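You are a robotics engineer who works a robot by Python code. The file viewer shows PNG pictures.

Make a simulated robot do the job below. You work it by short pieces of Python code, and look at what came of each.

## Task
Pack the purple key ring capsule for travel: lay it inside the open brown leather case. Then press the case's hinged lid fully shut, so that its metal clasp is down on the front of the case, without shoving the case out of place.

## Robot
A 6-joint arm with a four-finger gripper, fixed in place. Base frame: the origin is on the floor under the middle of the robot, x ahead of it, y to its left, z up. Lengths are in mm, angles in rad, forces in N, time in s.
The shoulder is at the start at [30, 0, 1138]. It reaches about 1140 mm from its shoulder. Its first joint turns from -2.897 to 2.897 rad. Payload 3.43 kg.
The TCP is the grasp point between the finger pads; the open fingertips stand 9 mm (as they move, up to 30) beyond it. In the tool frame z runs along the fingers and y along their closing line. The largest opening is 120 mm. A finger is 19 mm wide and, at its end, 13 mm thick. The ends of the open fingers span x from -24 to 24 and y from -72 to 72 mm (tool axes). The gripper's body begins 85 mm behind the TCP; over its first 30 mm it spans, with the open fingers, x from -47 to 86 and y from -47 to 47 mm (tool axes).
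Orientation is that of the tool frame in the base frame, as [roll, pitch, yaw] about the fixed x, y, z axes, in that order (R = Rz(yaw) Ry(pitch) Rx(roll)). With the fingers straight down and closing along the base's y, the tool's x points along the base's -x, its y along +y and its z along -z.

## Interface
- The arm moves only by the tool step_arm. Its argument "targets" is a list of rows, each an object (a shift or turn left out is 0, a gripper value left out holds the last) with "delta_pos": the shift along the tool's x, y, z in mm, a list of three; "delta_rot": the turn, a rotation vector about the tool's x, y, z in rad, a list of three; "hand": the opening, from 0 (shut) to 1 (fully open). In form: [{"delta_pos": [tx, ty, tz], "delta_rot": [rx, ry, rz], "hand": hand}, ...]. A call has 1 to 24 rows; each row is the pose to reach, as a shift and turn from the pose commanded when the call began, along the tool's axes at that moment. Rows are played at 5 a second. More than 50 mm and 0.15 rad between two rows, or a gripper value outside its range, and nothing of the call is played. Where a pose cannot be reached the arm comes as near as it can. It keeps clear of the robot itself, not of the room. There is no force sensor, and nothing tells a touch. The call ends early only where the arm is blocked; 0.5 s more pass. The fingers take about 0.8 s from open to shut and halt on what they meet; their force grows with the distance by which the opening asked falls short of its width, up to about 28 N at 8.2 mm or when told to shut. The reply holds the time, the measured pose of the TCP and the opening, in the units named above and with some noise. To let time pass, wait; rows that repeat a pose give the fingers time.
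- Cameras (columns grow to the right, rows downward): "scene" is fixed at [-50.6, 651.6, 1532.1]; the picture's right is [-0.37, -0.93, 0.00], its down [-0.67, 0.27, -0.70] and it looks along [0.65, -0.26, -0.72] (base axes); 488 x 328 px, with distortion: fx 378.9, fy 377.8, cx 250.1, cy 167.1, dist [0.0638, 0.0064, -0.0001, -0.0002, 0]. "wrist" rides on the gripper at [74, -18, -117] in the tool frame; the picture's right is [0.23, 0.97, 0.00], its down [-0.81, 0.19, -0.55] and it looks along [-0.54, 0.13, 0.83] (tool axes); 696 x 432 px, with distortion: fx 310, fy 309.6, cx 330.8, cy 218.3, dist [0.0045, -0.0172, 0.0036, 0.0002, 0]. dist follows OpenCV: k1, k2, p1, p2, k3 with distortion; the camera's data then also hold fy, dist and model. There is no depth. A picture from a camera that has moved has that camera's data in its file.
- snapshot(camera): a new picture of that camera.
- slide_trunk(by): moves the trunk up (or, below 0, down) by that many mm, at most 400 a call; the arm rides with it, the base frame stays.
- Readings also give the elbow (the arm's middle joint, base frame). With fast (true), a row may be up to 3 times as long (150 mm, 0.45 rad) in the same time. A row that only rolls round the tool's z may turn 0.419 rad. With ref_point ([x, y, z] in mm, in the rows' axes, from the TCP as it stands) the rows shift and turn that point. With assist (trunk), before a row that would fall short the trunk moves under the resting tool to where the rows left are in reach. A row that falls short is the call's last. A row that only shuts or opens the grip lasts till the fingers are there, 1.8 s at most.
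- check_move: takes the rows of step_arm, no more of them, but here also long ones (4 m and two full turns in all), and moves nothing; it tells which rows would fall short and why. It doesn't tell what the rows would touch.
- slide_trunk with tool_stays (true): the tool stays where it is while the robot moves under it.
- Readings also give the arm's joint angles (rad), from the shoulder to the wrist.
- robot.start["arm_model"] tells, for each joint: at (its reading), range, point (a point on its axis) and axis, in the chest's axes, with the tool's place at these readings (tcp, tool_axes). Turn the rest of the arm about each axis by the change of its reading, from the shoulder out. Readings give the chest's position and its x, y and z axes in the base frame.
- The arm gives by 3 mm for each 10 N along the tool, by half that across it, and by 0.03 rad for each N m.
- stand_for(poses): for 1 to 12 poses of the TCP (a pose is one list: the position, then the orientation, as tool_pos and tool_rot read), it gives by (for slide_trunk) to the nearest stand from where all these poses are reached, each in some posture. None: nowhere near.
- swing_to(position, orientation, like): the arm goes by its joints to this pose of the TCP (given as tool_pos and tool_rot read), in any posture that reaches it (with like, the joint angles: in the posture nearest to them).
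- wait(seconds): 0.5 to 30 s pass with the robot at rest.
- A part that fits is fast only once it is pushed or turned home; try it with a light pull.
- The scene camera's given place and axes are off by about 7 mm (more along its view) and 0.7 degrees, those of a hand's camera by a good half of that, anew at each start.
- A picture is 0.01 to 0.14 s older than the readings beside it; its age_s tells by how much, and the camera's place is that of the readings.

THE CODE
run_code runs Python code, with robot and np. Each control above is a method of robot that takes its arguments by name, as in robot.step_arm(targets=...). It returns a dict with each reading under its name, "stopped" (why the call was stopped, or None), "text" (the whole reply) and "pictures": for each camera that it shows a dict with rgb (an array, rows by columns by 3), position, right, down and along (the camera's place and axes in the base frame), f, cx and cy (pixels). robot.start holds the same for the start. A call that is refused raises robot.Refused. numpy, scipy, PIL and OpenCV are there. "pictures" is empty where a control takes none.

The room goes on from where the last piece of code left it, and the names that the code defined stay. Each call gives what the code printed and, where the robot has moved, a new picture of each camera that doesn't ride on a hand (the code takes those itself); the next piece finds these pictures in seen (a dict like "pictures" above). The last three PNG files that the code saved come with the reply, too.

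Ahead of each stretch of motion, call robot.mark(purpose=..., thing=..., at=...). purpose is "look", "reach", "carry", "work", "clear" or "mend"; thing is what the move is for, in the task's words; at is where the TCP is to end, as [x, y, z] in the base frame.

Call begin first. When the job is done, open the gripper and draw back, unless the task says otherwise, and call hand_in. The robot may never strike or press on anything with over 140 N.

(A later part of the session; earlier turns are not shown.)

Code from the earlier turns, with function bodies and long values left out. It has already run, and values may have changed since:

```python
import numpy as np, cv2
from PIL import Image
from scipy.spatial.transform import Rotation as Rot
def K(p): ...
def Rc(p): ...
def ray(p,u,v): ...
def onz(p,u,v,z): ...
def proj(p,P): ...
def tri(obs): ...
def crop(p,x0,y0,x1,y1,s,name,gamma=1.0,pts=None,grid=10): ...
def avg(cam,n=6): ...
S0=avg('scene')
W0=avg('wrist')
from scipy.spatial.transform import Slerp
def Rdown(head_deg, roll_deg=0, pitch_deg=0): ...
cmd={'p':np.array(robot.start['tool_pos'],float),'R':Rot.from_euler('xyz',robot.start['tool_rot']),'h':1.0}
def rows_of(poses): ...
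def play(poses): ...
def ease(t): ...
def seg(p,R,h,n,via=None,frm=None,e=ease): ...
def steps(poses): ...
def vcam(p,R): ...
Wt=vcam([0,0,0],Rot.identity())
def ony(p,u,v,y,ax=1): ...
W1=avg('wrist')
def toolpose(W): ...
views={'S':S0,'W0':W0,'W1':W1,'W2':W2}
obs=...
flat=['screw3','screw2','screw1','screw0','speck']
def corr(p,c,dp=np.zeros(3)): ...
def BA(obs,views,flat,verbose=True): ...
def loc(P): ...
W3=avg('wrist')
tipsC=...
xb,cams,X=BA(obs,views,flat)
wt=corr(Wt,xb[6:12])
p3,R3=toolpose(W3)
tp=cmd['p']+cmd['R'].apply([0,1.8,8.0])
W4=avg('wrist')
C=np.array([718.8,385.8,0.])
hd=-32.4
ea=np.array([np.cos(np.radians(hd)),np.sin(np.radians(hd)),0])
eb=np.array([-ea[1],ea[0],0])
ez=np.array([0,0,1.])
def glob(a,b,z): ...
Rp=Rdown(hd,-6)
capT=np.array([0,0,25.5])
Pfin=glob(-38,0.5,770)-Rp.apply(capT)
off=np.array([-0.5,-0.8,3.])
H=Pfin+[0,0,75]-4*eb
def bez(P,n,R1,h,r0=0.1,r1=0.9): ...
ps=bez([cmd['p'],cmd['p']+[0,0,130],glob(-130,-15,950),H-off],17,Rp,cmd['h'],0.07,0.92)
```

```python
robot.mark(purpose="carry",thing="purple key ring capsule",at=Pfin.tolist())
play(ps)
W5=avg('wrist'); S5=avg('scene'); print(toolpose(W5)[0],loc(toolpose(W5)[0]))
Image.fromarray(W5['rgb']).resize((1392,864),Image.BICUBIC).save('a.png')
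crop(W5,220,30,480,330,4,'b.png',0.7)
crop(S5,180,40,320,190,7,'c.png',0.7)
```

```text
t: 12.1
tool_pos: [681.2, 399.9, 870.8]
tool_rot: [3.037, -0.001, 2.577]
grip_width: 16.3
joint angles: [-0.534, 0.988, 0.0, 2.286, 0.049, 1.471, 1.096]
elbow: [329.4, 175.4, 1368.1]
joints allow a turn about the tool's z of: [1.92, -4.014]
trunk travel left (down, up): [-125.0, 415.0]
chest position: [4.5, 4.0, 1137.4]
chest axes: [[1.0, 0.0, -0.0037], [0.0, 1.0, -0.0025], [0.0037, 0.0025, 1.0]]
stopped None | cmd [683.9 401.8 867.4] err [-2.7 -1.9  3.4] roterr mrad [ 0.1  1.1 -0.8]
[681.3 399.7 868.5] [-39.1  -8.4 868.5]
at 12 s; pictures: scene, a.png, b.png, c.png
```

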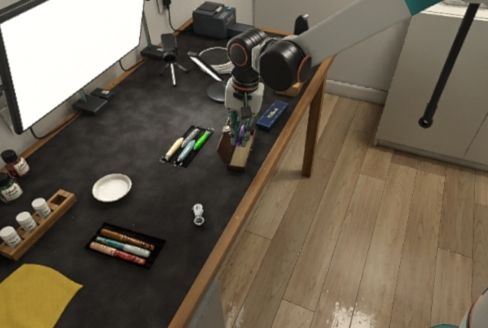

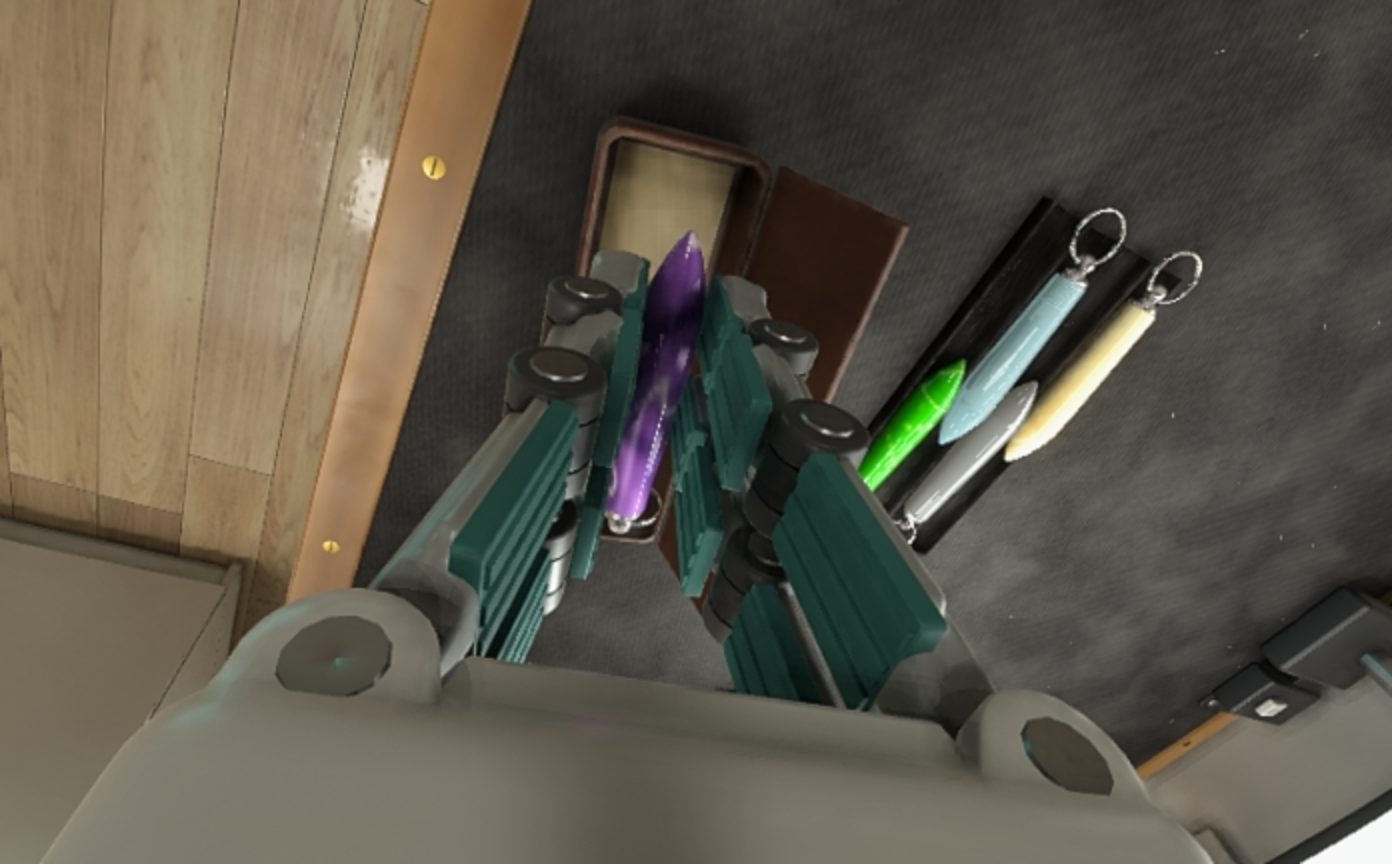

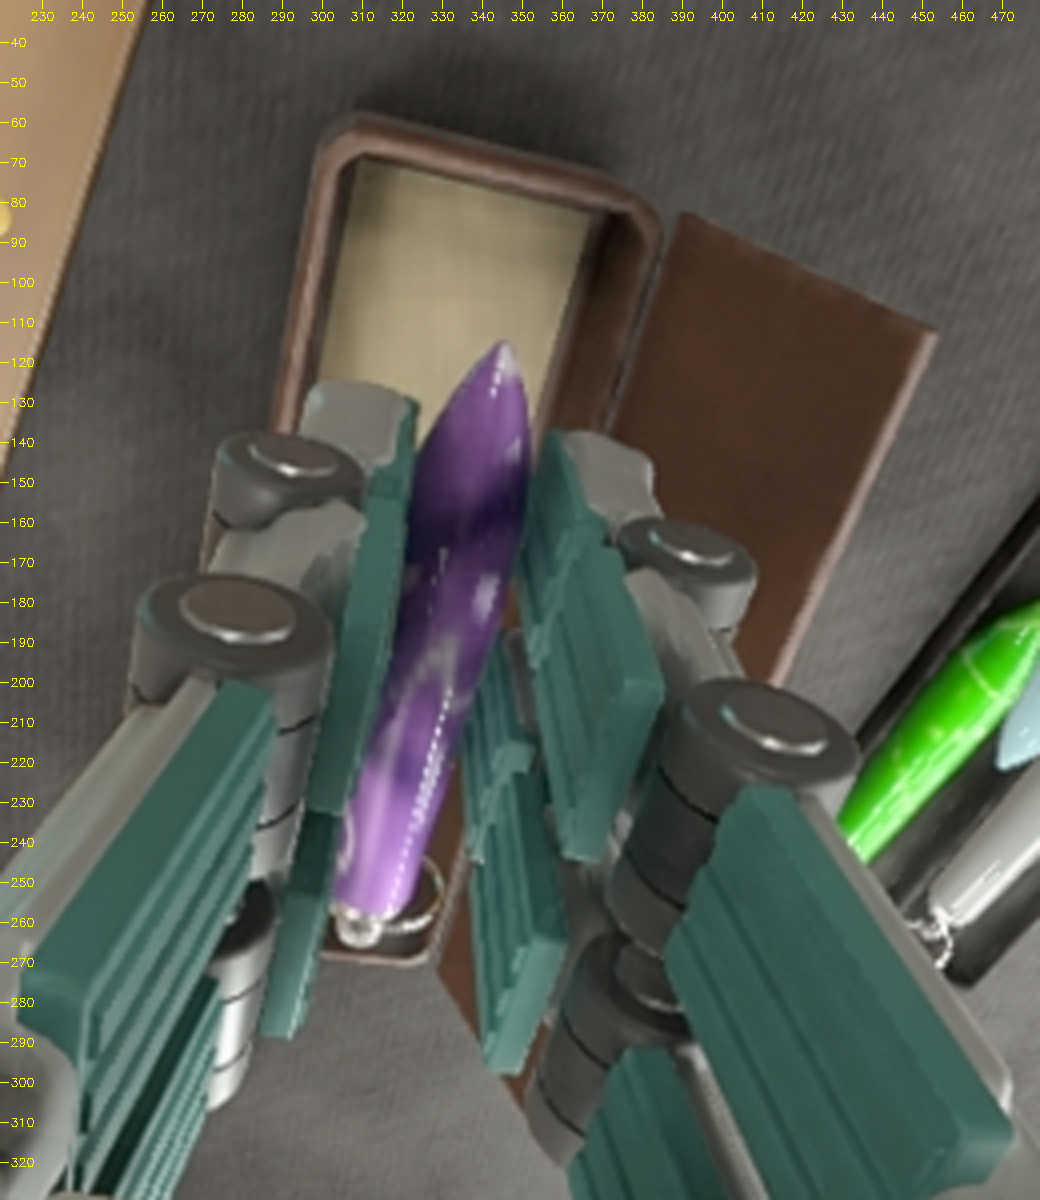

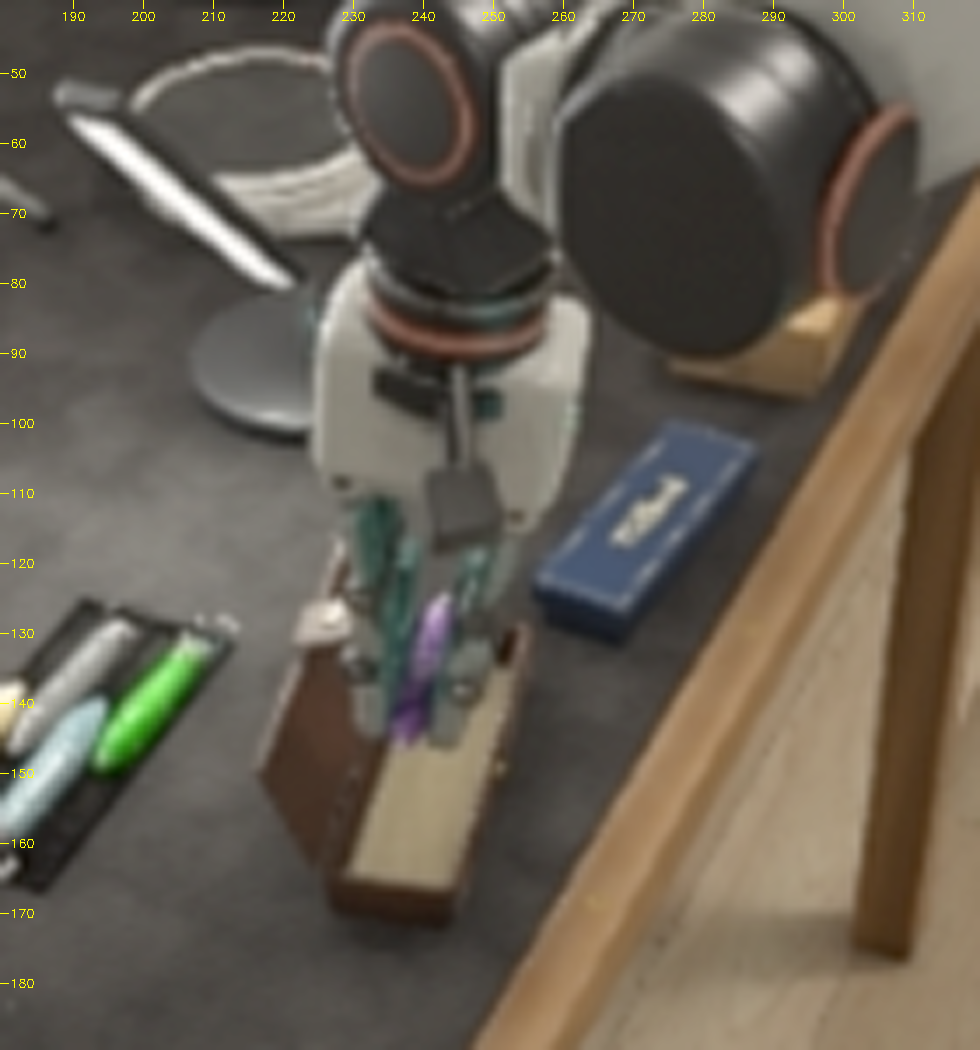

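```python
views['W5']=W5
obs['screw2']['W5']=(216.3,83.5); obs['screw3']['W5']=(165,273.2); obs['lidnear']['W5']=(453.5,112.3)
xb,cams,X=BA(obs,views,flat); wt=corr(Wt,xb[6:12]); zt=xb[12]; c5=cams['W5']; zr=783.5
print('front rim',[loc(onz(c5,*q,zr)) for q in ((299.5,80),(295,105),(290,130))])
print('back rim',[loc(onz(c5,*q,zr)) for q in ((381,95),(376,115),(371,132),(333,245),(329,260))])
print('near rim',[loc(onz(c5,*q,zr)) for q in ((320,65.5),(345,72),(370,79))])
print('far rim',[loc(onz(c5,*q,zr)) for q in ((305,268.5),(320,270))])
print('lid base',loc(onz(c5,389.5,82.5,786)),'lid far base',loc(onz(c5,329,272,786)),'lidnear',loc(X['lidnear']),loc(X['lidfar']),loc(X['clasp1']),loc(X['clasp2']),loc(X['stud']))
print('floor',[loc(onz(c5,*q,761)) for q in ((308,75),(300,120),(367,85),(355,130))])
tt=np.linspace(0,2*np.pi,24)
crop(W5,285,225,345,285,14,'a.png',0.7,grid=5,pts=np.vstack([proj(wt,[[-60,11*np.sin(t),27+10+11*np.cos(t)] for t in tt]),proj(wt,[[-60,0,27]])]))
crop(W5,280,50,400,150,9,'b.png',0.6,grid=5)
```

```text
cost 11.748920402749702 scene [-1.6  1.7  6.8] [-0.3 10.6  0.7] wrist [0.2 5.1 2.1] [-3.3 -1.3 -5. ] table,tipz,x [758.3   8.8  23.4   4.8  28.8  28.8] [1.5 1.  0.2 0.2 1.2 1.2] [31.5, 38.2]
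[[-0.2 -0.2 -0.  -0.3  0.   0.6]
 [-0.  -0.  -0.  -0.3  0.  -0.3]
 [-0.1  0.7 -0.   0.2 -0.4  0. ]
 [ 0.2 -0.3  0.3  0.2  0.2  0.2]
 [ 0.1 -0.  -0.1 -0.  -0.  -0.1]]
screw3 [761.6 219.2 758.4] {'S': [-0.1, 0.0], 'W0': [-0.1, -0.1], 'W5': [0.0, -0.0]}
screw2 [631.7 349.2 758.3] {'S': [-0.1, -0.2], 'W0': [-0.1, -0.0], 'W1': [-0.1, -0.1], 'W5': [0.0, -0.1]}
screw1 [500.4 479.8 758.4] {'S': [-0.1, 0.2], 'W0': [-0.1, -0.5], 'W1': [-0.1, 0.4]}
screw0 [370.2 610.2 758.3] {'S': [-0.1, -0.1], 'W1': [-0.0, -0.1]}
speck [359.8 694.5 758.2] {'W1': [0.2, 0.2], 'W2': [0.2, 0.2], 'W3': [-0.2, -0.2]}
loupe [517.3 572.1 771. ] {'S': [0.2, 0.1], 'W0': [-0.0, -0.1], 'W2': [-0.0, 0.1]}
ycorner [454.  847.3 757.6] {'S': [-0.0, -0.0], 'W1': [0.0, -0.0]}
captip [361.8 692.3 766.7] {'S': [0.0, -0.1], 'W1': [-0.0, 0.0], 'W2': [-0.1, 0.0], 'W3': [0.1, -0.0]}
capneck [436.4 746.3 764.5] {'S': [0.3, 0.1], 'W1': [-0.1, -0.2], 'W2': [-0.1, -0.0], 'W3': [0.2, 0.2]}
ring [444.1 752.3 761.7] {'S': [-0.2, -0.2], 'W1': [-0.0, -0.0], 'W2': [0.2, -0.2], 'W3': [-0.1, 0.1]}
stud [700.5 362.1 776.6] {'S': [0.1, 0.3], 'W1': [-0.0, 0.1]}
claspstud [740.6 417.7 843.4] {'S': [0.1, 0.5], 'W1': [-0.1, 0.2]}
lidnear [675.4 470.8 835.3] {'S': [0.0, 0.0], 'W1': [0.2, 0.0], 'W5': [-0.1, 0.1]}
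lidfar [812.9 383.2 834.3] {'S': [-0.0, -0.0], 'W0': [0.0, -0.0]}
ff [774.2 321.4 780.8] {'S': [-0.3, 0.2], 'W0': [0.3, 0.7], 'W1': [-0.3, -0.6]}
fh [799.1 363.9 784.1] {'S': [0.5, -0.4], 'W0': [-0.3, 0.1], 'W1': [0.6, -0.1]}
blue1 [801.1 308.9 782.5] {'S': [-0.4, -0.4], 'W0': [0.1, 0.1], 'W1': [-0.1, -0.3]}
blue2 [885.9 201.8 784.3] {'S': [-0.1, -0.2], 'W0': [-0.0, -0.1]}
lampsw [1001.3  306.5  777.2] {'S': [-0.0, -0.2], 'W0': [0.0, -0.1]}
clasp1 [744.1 403.  847.5] {'S': [0.1, 0.4], 'W1': [-0.0, 0.1]}
clasp2 [723.7 416.1 846.2] {'S': [0.1, 0.2], 'W1': [-0.0, 0.1]}
front rim [array([-71.8, -25.7, 783.5]), array([-56.8, -25.9, 783.5]), array([-40.4, -26.4, 783.5])]
back rim [array([-73.9,  26.1, 783.5]), array([-61.2,  26.8, 783.5]), array([-49.6,  27. , 783.5]), array([ 50.2,  24.4, 783.5]), array([ 67.1,  24.9, 783.5])]
near rim [array([-82.2, -15.4, 783.5]), array([-82. ,   0.1, 783.5]), array([-81.4,  16.3, 783.5])]
far rim [array([ 79.7,   6. , 783.5]), array([ 79.8,  19.6, 783.5])]
lid base [-82.4  28.1 786. ] lid far base [ 78.8  27.3 786. ] lidnear [-82.2  48.5 835.3] [ 80.8  48.2 834.3] [ 12.2  28.1 847.5] [-12.1  28.2 846.2] [ -2.7 -29.8 776.6]
floor [array([-72.1, -19.5, 761. ]), array([-41.6, -19.4, 761. ]), array([-74.4,  21.4, 761. ]), array([-42.3,  21.8, 761. ])]
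at 12 s; pictures: a.png, b.png
```

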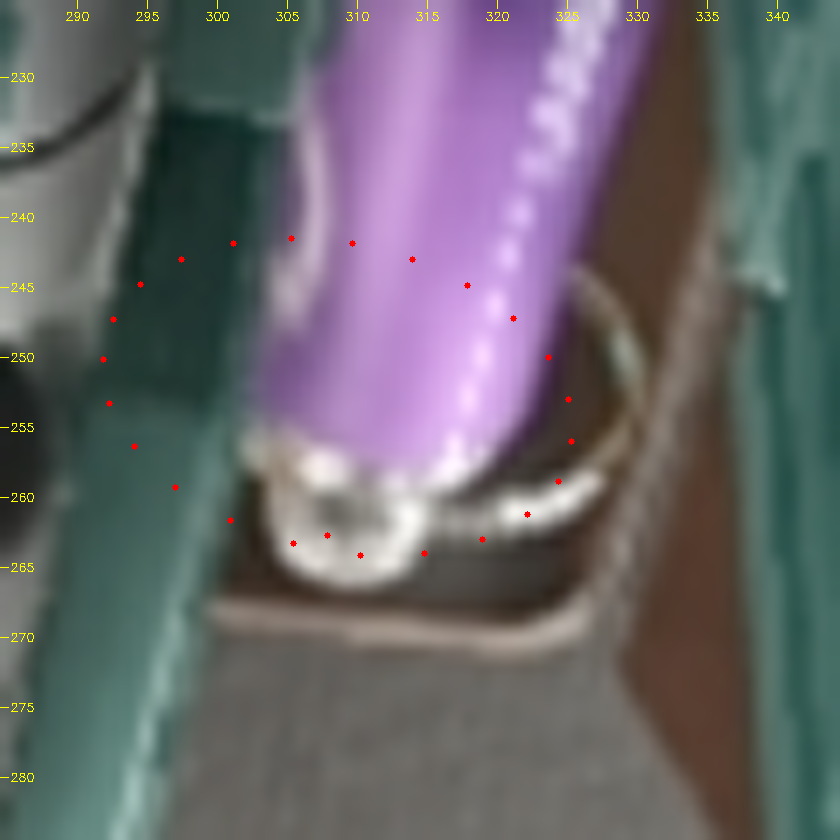

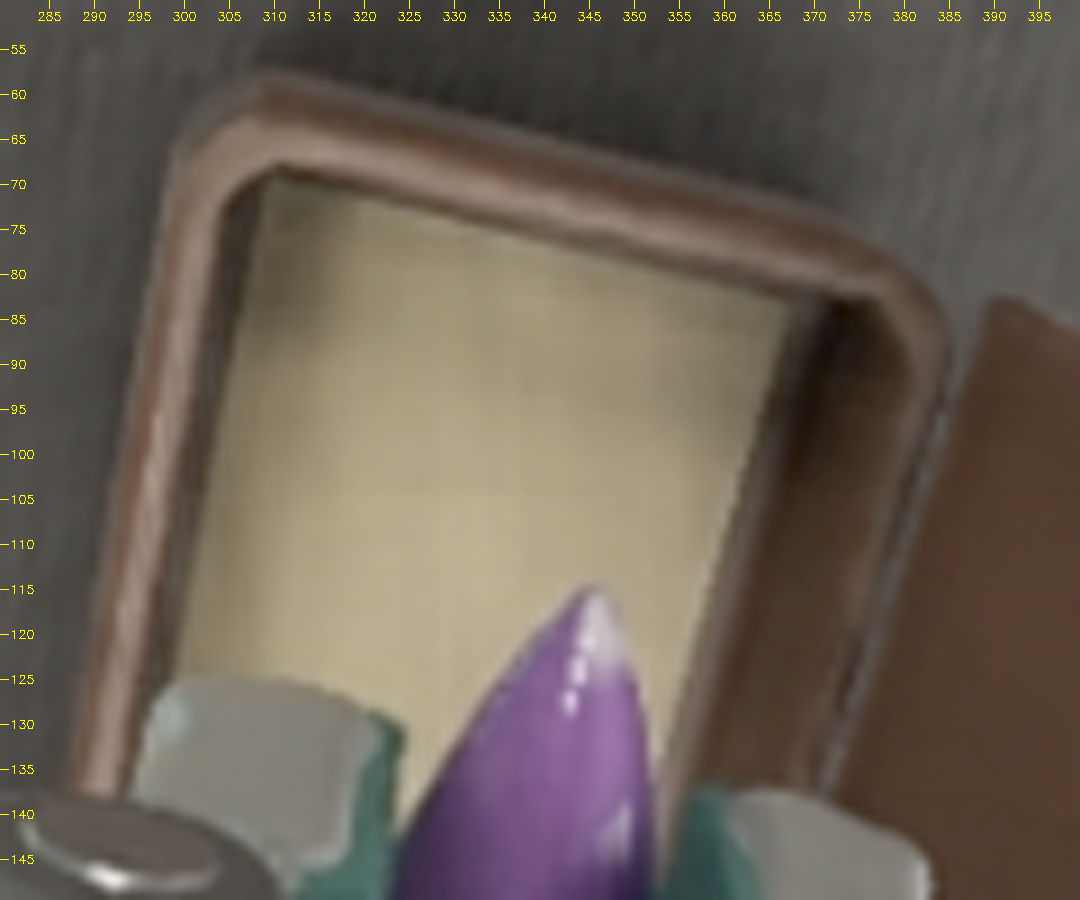

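```python
from scipy.ndimage import map_coordinates
def edge(cam,img,P0,P1,n=60,kind='max'):
    L=img.astype(float).mean(2); t=np.linspace(0,1,n)[:,None]; P=np.array(P0)+(np.array(P1)-np.array(P0))*t; q=proj(cam,P)
    return P,map_coordinates(L,[q[:,1],q[:,0]],order=1)
def half(cam,img,fn,rng):
    vals=np.mean([[map_coordinates(img.astype(float).mean(2),proj(cam,fn(s,o))[0][::-1][:,None],order=1)[0] for s in rng] for o in np.linspace(-8,8,9)],0)
    g=np.abs(np.gradient(vals)); i=np.argmax(g); k=slice(max(i-4,0),i+5); return float((rng[k]*g[k]).sum()/g[k].sum())
for z in (761,763,765,767):
    r=np.arange(12,25.5,.25)
    print(z,'back W5 %.1f W1 %.1f S %.1f'%(half(c5,W5['rgb'],lambda s,o:glob(-55+o,s,z),r),half(cams['W1'],W1['rgb'],lambda s,o:glob(-45+o,s,z),np.arange(12,32,.25)),half(cams['S'],S0['rgb'],lambda s,o:glob(-45+o,s,z),np.arange(12,30,.25))),
     'front W5 %.1f'%half(c5,W5['rgb'],lambda s,o:glob(-55+o,-s,z),np.arange(12,22,.25)),
     'far W1 %.1f S %.1f W0 %.1f'%(half(cams['W1'],W1['rgb'],lambda s,o:glob(s,o*.7+5,z),np.arange(60,90,.5)),half(cams['S'],S0['rgb'],lambda s,o:glob(s,o,z),np.arange(60,90,.5)),half(cams['W0'],W0['rgb'],lambda s,o:glob(s,o*.7+5,z),np.arange(64,86,.5))))
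print('inner',[loc(onz(c5,*q,zr)) for q in ((303.3,80),(298.5,105),(293.5,130),(378.5,95),(373.5,115),(368.5,132),(335,73))])
```

```text
761 back W5 21.2 W1 21.2 S 22.0 front W5 19.5 far W1 75.5 S 76.0 W0 75.6
763 back W5 20.7 W1 19.8 S 21.5 front W5 19.7 far W1 73.9 S 74.0 W0 75.0
765 back W5 20.1 W1 18.3 S 20.7 front W5 19.9 far W1 72.2 S 71.5 W0 84.8
767 back W5 19.6 W1 17.0 S 20.2 front W5 20.0 far W1 70.6 S 69.0 W0 84.7
inner [array([-72.3, -23.5, 783.5]), array([-57.3, -23.8, 783.5]), array([-40.9, -24.2, 783.5]), array([-73.5,  24.5, 783.5]), array([-60.9,  25.2, 783.5]), array([-49.3,  25.3, 783.5]), array([-80.2,  -5.7, 783.5])]
at 12 s; pictures: none, as the robot has not moved
```

```python
def tcpfor(a,b,zc): return glob(a,b,zc)-Rp.apply(capT)
off=toolpose(W5)[0]-cmd['p']; print(off)
ps=seg(tcpfor(-25,0.0,794)-off,Rp,cmd['h'],5,via=tcpfor(-35,-2.5,815)-off); print(steps(ps))
play(ps)
W6=avg('wrist'); p6,R6=toolpose(W6); print(loc(p6),loc(p6+R6.apply(capT)))
c6=corr(W6,xb[6:12])
crop(W6,220,30,480,330,4,'b.png',0.7,pts=proj(c6,[glob(a,b,783.5) for a in np.arange(-80,81,10) for b in (-23.8,24.9)]))
```

```text
[-2.6 -2.1  1.1]
(np.float64(12.749785367547151), 1.1129323418166285e-16)
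t: 13.5
tool_pos: [697.6, 396.8, 820.7]
tool_rot: [3.037, -0.001, 2.578]
grip_width: 16.3
joint angles: [-0.522, 1.094, 0.0, 2.323, 0.051, 1.471, 1.08]
elbow: [350.9, 185.2, 1327.5]
joints allow a turn about the tool's z of: [1.92, -4.014]
trunk travel left (down, up): [-125.0, 415.0]
chest position: [4.7, 4.2, 1137.4]
chest axes: [[1.0, 0.0, -0.0038], [0.0, 1.0, -0.0026], [0.0038, 0.0026, 1.0]]
stopped None | cmd [698.9 399.  818.3] err [-1.3 -2.2  2.4] roterr mrad [ 0.1  1.2 -1.8]
[-25.1  -0.7 819.7] [-25.1   1.9 794.3]
at 14 s; pictures: scene, b.png
```

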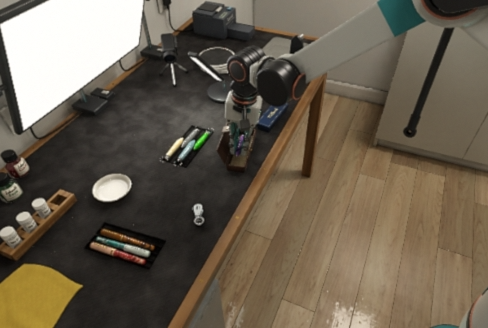

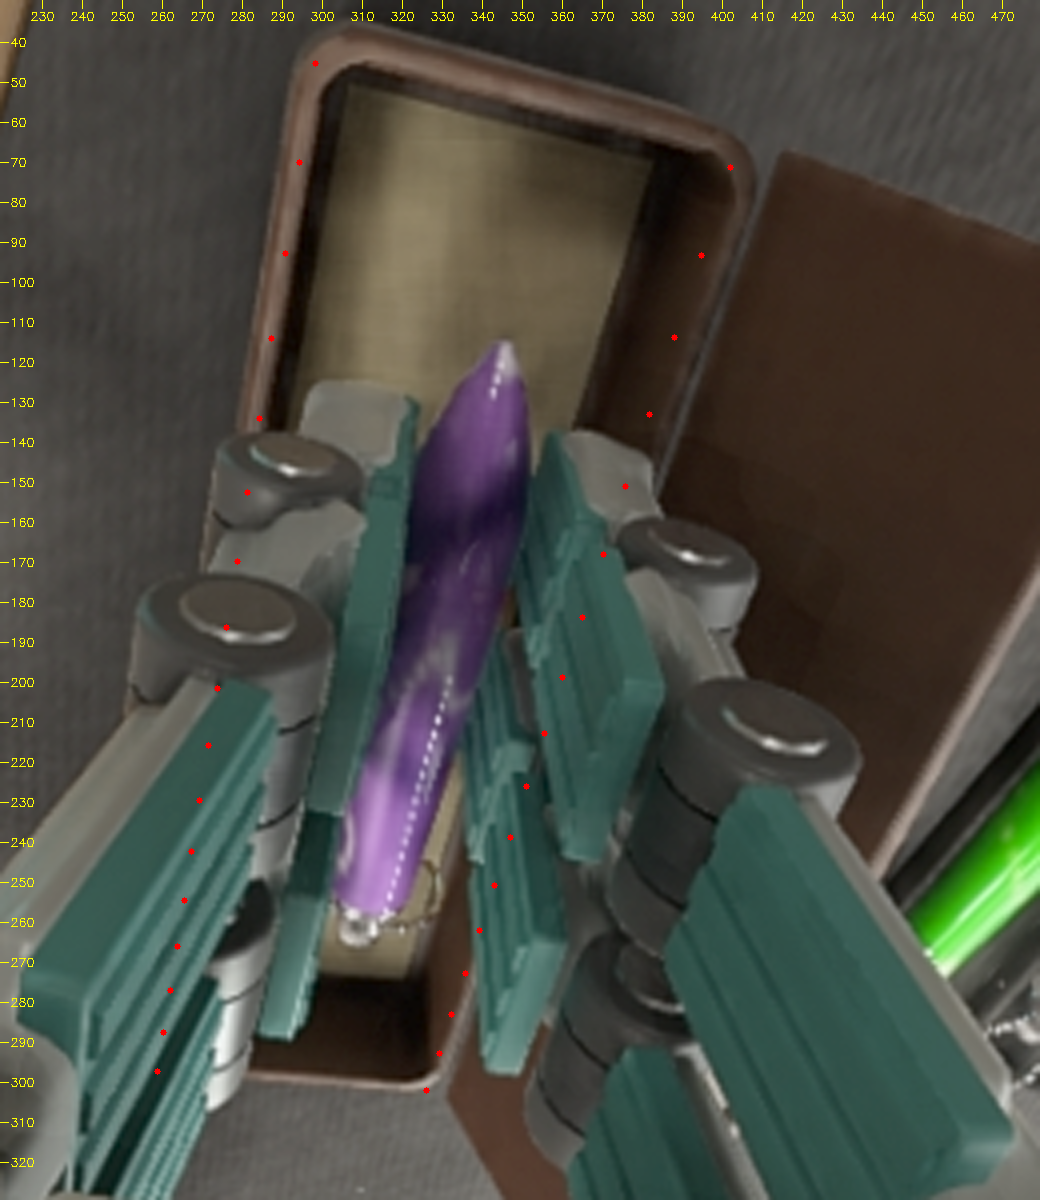

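```python
b0=cmd['p'].copy()
ps=[(b0+da*ea+dz*ez,Rp,cmd['h']) for da,dz in ((0,-5),(-1.5,-9.5),(-5.5,-13),(-10,-16),(-13,-19.5),(-14,-22.5))]
play(ps)
W7=avg('wrist'); p7,R7=toolpose(W7); print(loc(p7),loc(p7+R7.apply(capT)))
c7=corr(W7,xb[6:12])
crop(W7,220,30,480,360,3,'b.png',0.6,pts=proj(c7,[glob(a,b,783.5) for a in np.arange(-80,81,10) for b in (-23.8,24.9)]))
crop(W7,280,230,350,310,10,'a.png',0.6)
S7=avg('scene'); crop(S7,200,90,290,190,9,'c.png',0.7)
```

```text
t: 15.0
tool_pos: [685.4, 404.1, 799.6]
tool_rot: [3.037, -0.001, 2.577]
grip_width: 16.3
joint angles: [-0.536, 1.119, 0.0, 2.368, 0.049, 1.471, 1.096]
elbow: [352.0, 190.9, 1320.8]
joints allow a turn about the tool's z of: [1.92, -4.014]
trunk travel left (down, up): [-125.0, 415.0]
chest position: [4.5, 4.2, 1137.4]
chest axes: [[1.0, 0.0, -0.0037], [0.0, 1.0, -0.0026], [0.0037, 0.0026, 1.0]]
stopped None | cmd [687.1 406.5 795.8] err [-1.7 -2.4  3.8] roterr mrad [ 0.1  1.1 -0.8]
[-38.4  -2.7 798.7] [-38.4  -0.  773.3]
at 15 s; pictures: scene, b.png, a.png, c.png
```

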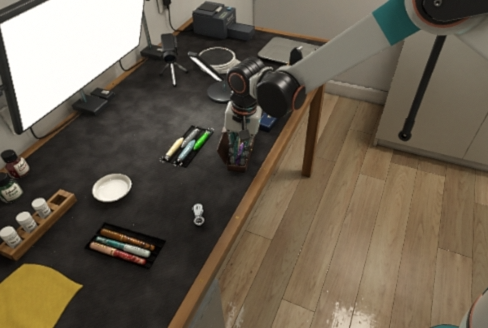

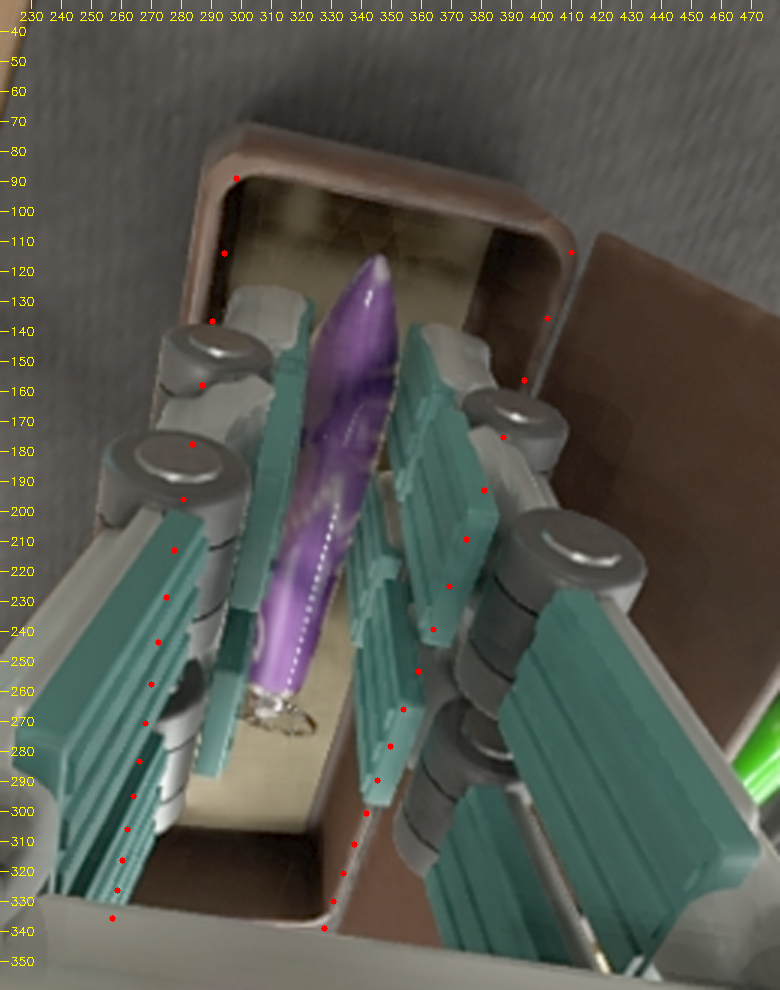

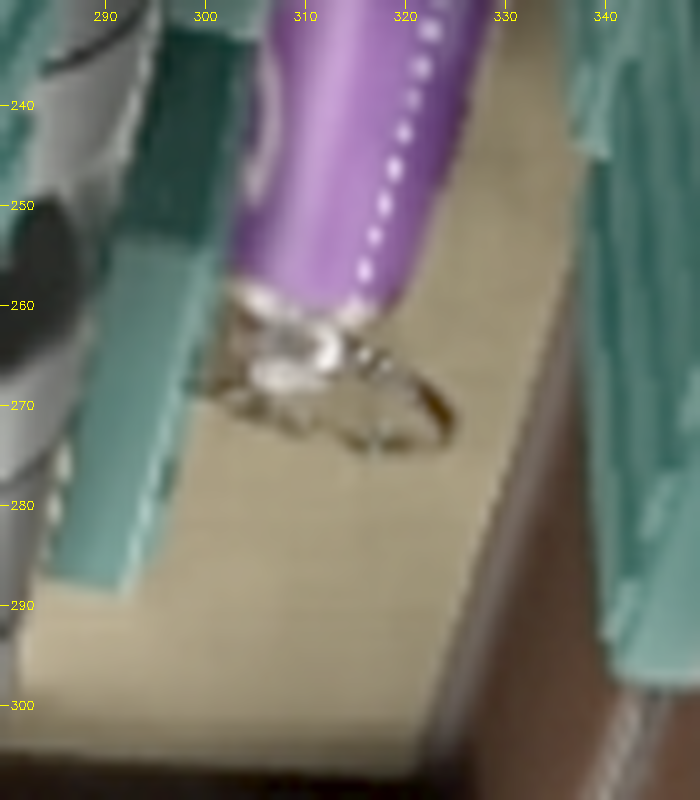

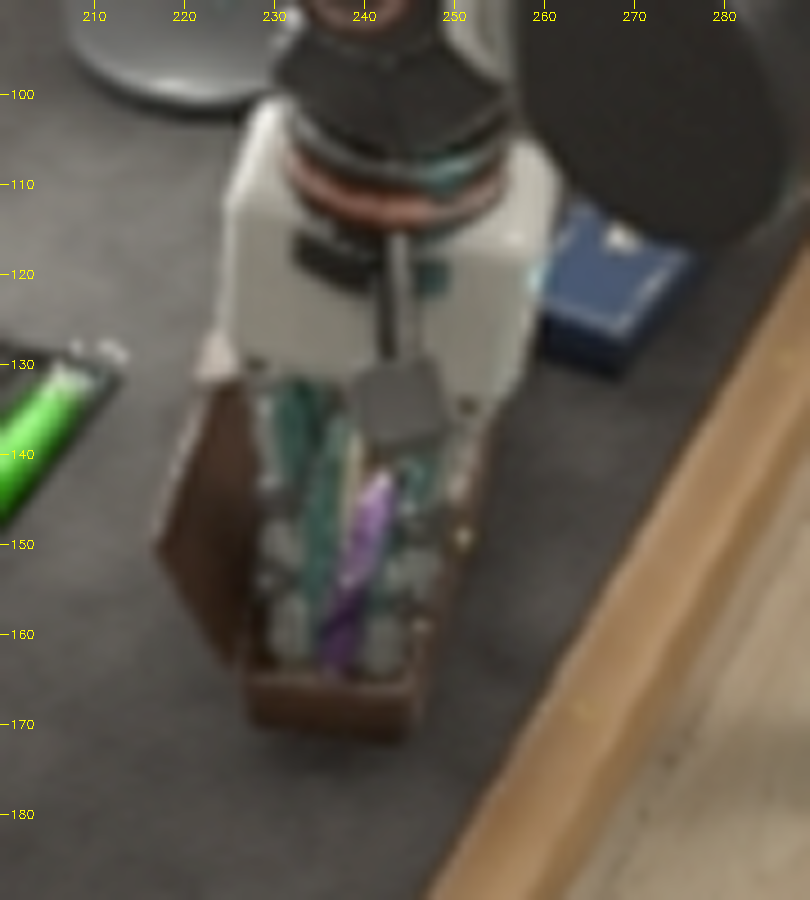

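```python
p=cmd['p']-2.8*ez-0.7*ea
play([(p,Rp,cmd['h'])])
robot.mark(purpose="clear",thing="purple key ring capsule",at=(Pfin+[0,0,35]).tolist())
play([(p,Rp,20.5/120)])
W8=avg('wrist'); p8,R8=toolpose(W8); print(loc(p8),loc(p8+R8.apply(capT)))
c8=corr(W8,xb[6:12])
crop(W8,240,60,440,350,4,'b.png',0.6)
```

```text
t: 15.5
tool_pos: [686.1, 406.2, 795.2]
tool_rot: [3.037, -0.001, 2.578]
grip_width: 16.3
joint angles: [-0.538, 1.127, 0.0, 2.37, 0.049, 1.471, 1.098]
elbow: [355.5, 191.1, 1316.9]
joints allow a turn about the tool's z of: [1.92, -4.014]
trunk travel left (down, up): [-125.0, 415.0]
chest position: [4.6, 4.3, 1137.4]
chest axes: [[1.0, 0.0, -0.0037], [0.0, 1.0, -0.0027], [0.0037, 0.0027, 1.0]]
stopped None | cmd [686.5 406.9 793. ] err [-0.4 -0.7  2.2] roterr mrad [ 0.1  1.2 -1.8]
t: 16.2
tool_pos: [685.8, 406.5, 795.6]
tool_rot: [3.039, -0.001, 2.578]
grip_width: 19.7
joint angles: [-0.539, 1.127, 0.0, 2.37, 0.047, 1.473, 1.1]
elbow: [355.5, 191.1, 1316.9]
joints allow a turn about the tool's z of: [1.92, -4.014]
trunk travel left (down, up): [-125.0, 415.0]
chest position: [4.5, 4.2, 1137.4]
chest axes: [[1.0, 0.0, -0.0037], [0.0, 1.0, -0.0026], [0.0037, 0.0026, 1.0]]
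stopped None | cmd [686.5 406.9 793. ] err [-0.7 -0.4  2.6] roterr mrad [ 2.1  1.2 -1.8]
[-38.8  -0.7 795.4] [-38.8   1.9 770. ]
at 16 s; pictures: scene, b.png
```

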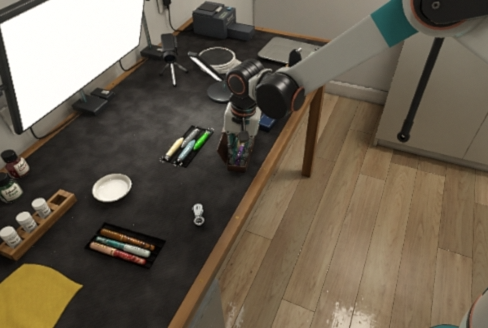

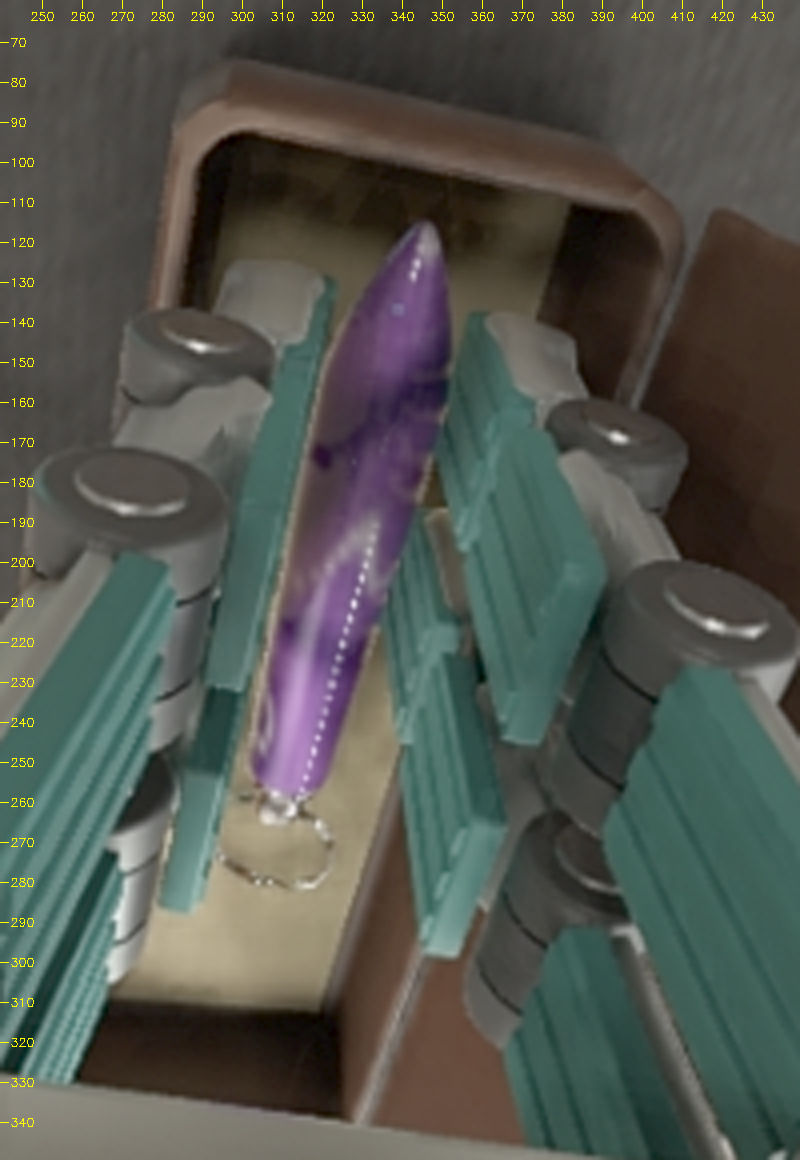

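```python
cS=cams['S']
print('base',loc(onz(cS,224,90,775)))
for z in (850,900,950,1000,1050): print(z,'head',loc(onz(cS,189,53,z)),'root',loc(onz(cS,221,80,z)))
off=np.array([-1.2,-1.2,2.3])
wp=[(-39,-1.3,805,-6,20.5),(-39.5,-2,822,-6,20.5),(-41,-3,847,-6,14),(-40,1,874,-4,8),(-33,19,889,-2,3),(-21,45,890,0,0),(-9,65,880,0,0),(-2,72,865,0,0),(0,70,853,0,0)]
ps=[(glob(a,b,z)-off,Rdown(hd,r),o/120) for a,b,z,r,o in wp]; print(steps(ps),loc(cmd['p']+off))
print(robot.check_move(targets=rows_of(ps))['text'])
crop(S0,150,10,300,130,6,'a.png',0.7)
```

```text
base [275.4 118.3 775. ]
850 head [364.5 261.2 850. ] root [221.3 110.5 850. ]
900 head [279.2 228.2 900. ] root [146.6  88.6 900. ]
950 head [193.9 195.1 950. ] root [ 71.9  66.7 950. ]
1000 head [ 108.6  162.1 1000. ] root [  -2.8   44.8 1000. ]
1050 head [  23.3  129.  1050. ] root [ -77.5   22.9 1050. ]
(np.float64(28.653097563788798), 0.034906585039886605) [-39.   -1.1 795.3]
every row is in reach
at 16 s; pictures: scene, a.png
```

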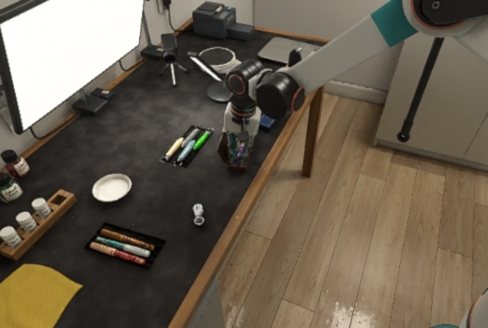

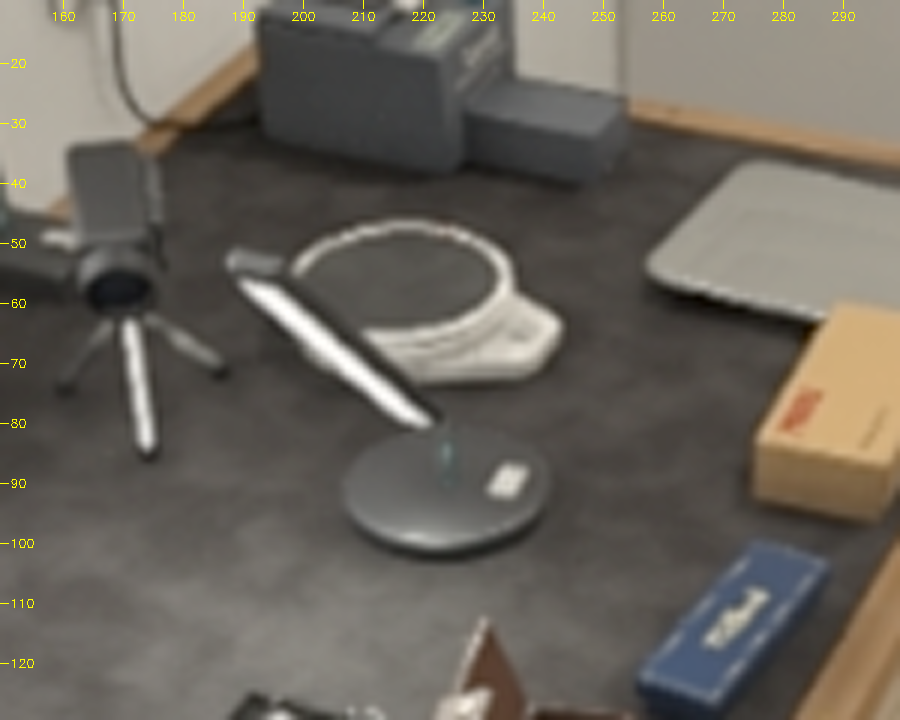

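```python
robot.mark(purpose="reach",thing="the case's hinged lid",at=glob(0,70,853).tolist())
play(ps)
W9=avg('wrist'); p9,R9=toolpose(W9); print(loc(p9))
c9=corr(W9,xb[6:12])
Image.fromarray((255*(W9['rgb']/255)**0.7).astype(np.uint8)).resize((1392,864),Image.BICUBIC).save('a.png')
S9=avg('scene'); crop(S9,190,90,280,190,9,'c.png',0.7)
print('lidnear pred',proj(c9,X['lidnear']),'stud',proj(c9,X['stud']))
```

```text
t: 18.4
tool_pos: [756.5, 444.2, 854.6]
tool_rot: [3.137, -0.002, 2.58]
grip_width: 16.5
joint angles: [-0.546, 1.262, 0.0, 2.005, 0.005, 1.564, 1.108]
elbow: [367.2, 206.4, 1264.8]
joints allow a turn about the tool's z of: [1.745, -4.014]
trunk travel left (down, up): [-125.0, 415.0]
chest position: [5.0, 4.4, 1137.4]
chest axes: [[1.0, 0.0001, -0.0041], [-0.0001, 1.0, -0.0028], [0.0041, 0.0028, 1.0]]
stopped None | cmd [757.5 446.1 850.7] err [-1.  -1.9  3.9] roterr mrad [-4.6  2.  -3.9]
[ -0.5  67.  853.9]
lidnear pred [[331.5 -29. ]] stud [[175.6 106. ]]
at 19 s; pictures: scene, a.png, c.png
```

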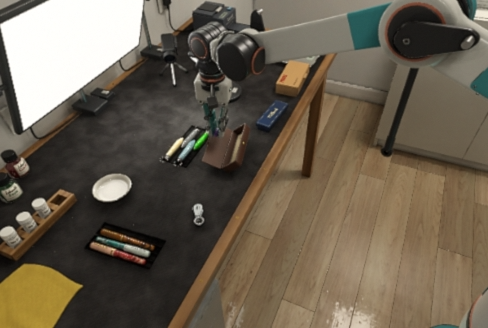

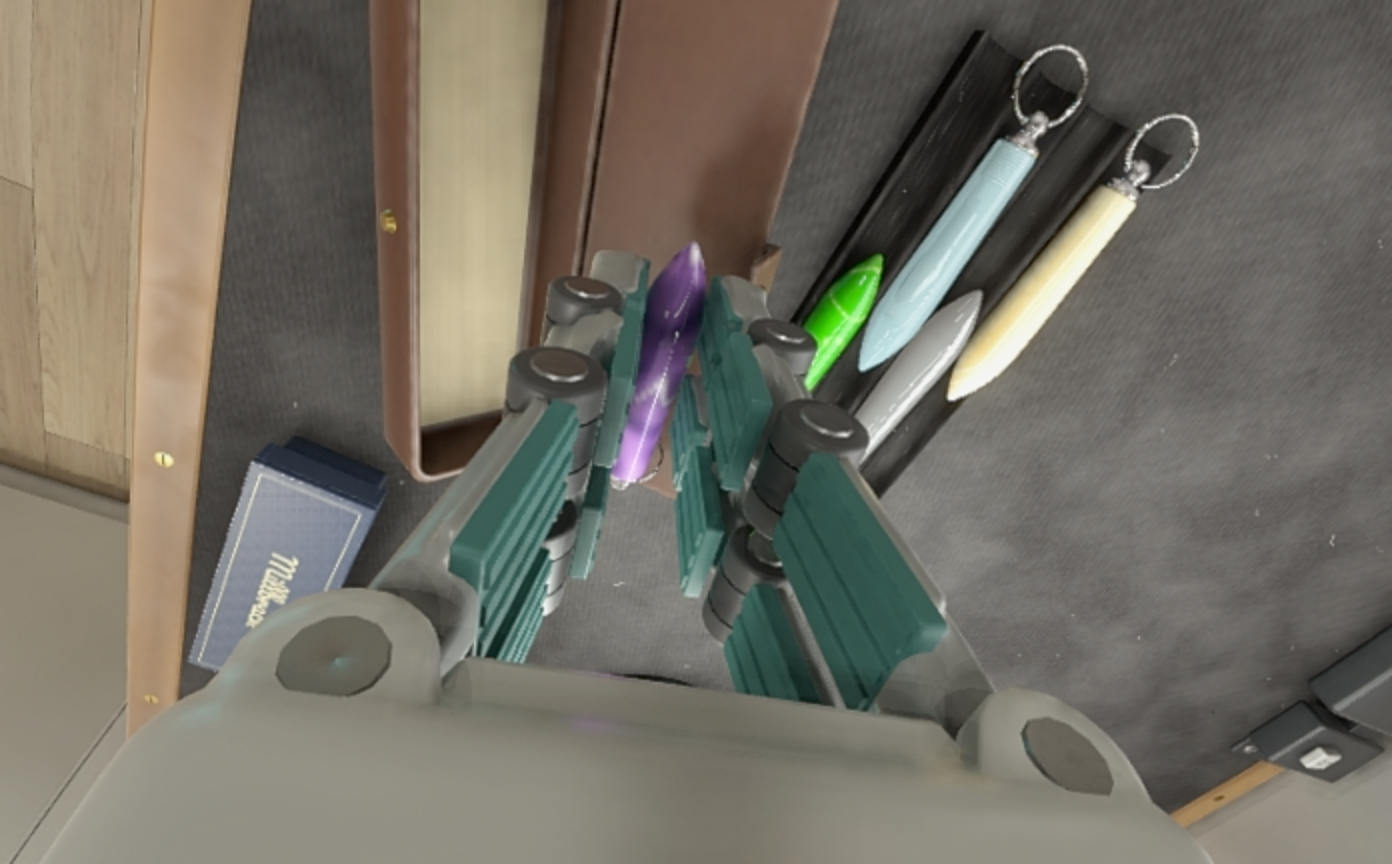

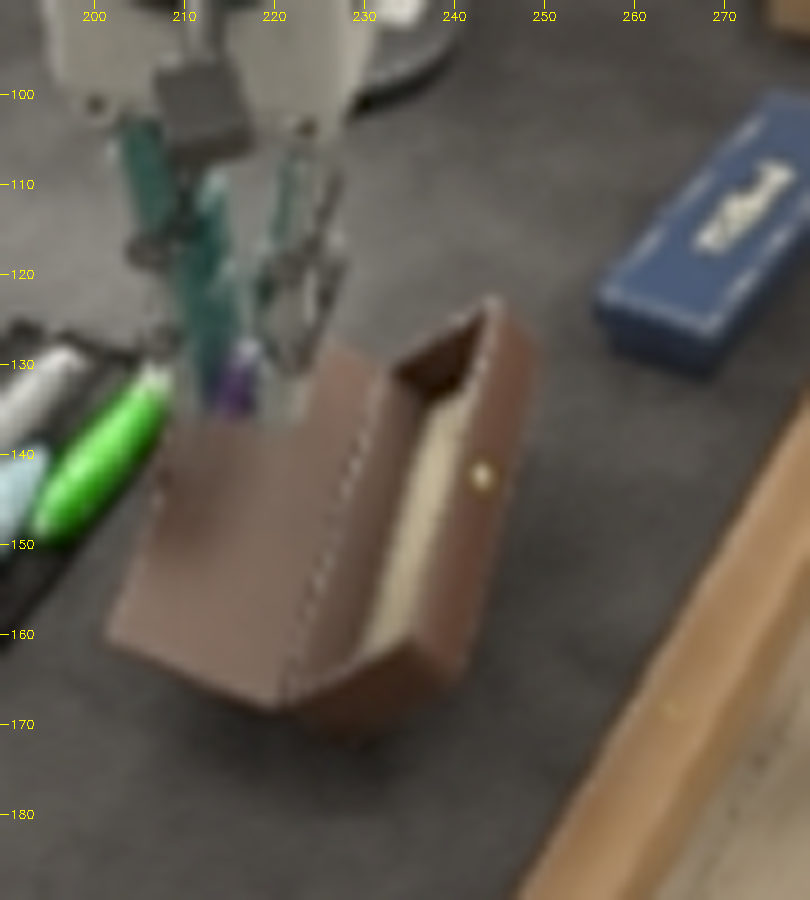

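```python
crop(W9,170,0,450,280,4,'a.png',0.7)
crop(W9,340,100,420,200,11,'b.png',0.6,grid=5)
crop(S9,195,110,260,180,15,'c.png',0.7,grid=5)
views9={'S':corr(S9,xb[:6]),'W':c9}
for n,(s,w) in {'stud':((243,142.3),(194.3,110.5)),'ff':((244.2,122.5),(210,240))}.items():
    P,e=tri([(views9['S'],*s),(c9,*w)]); print(n,loc(P),e)
```

```text
stud [-12.5  -8.3 808.1] [0.9, 0.9]
ff [ 65.5   4.  815.3] [0.9, 0.9]
at 19 s; pictures: a.png, b.png, c.png
```

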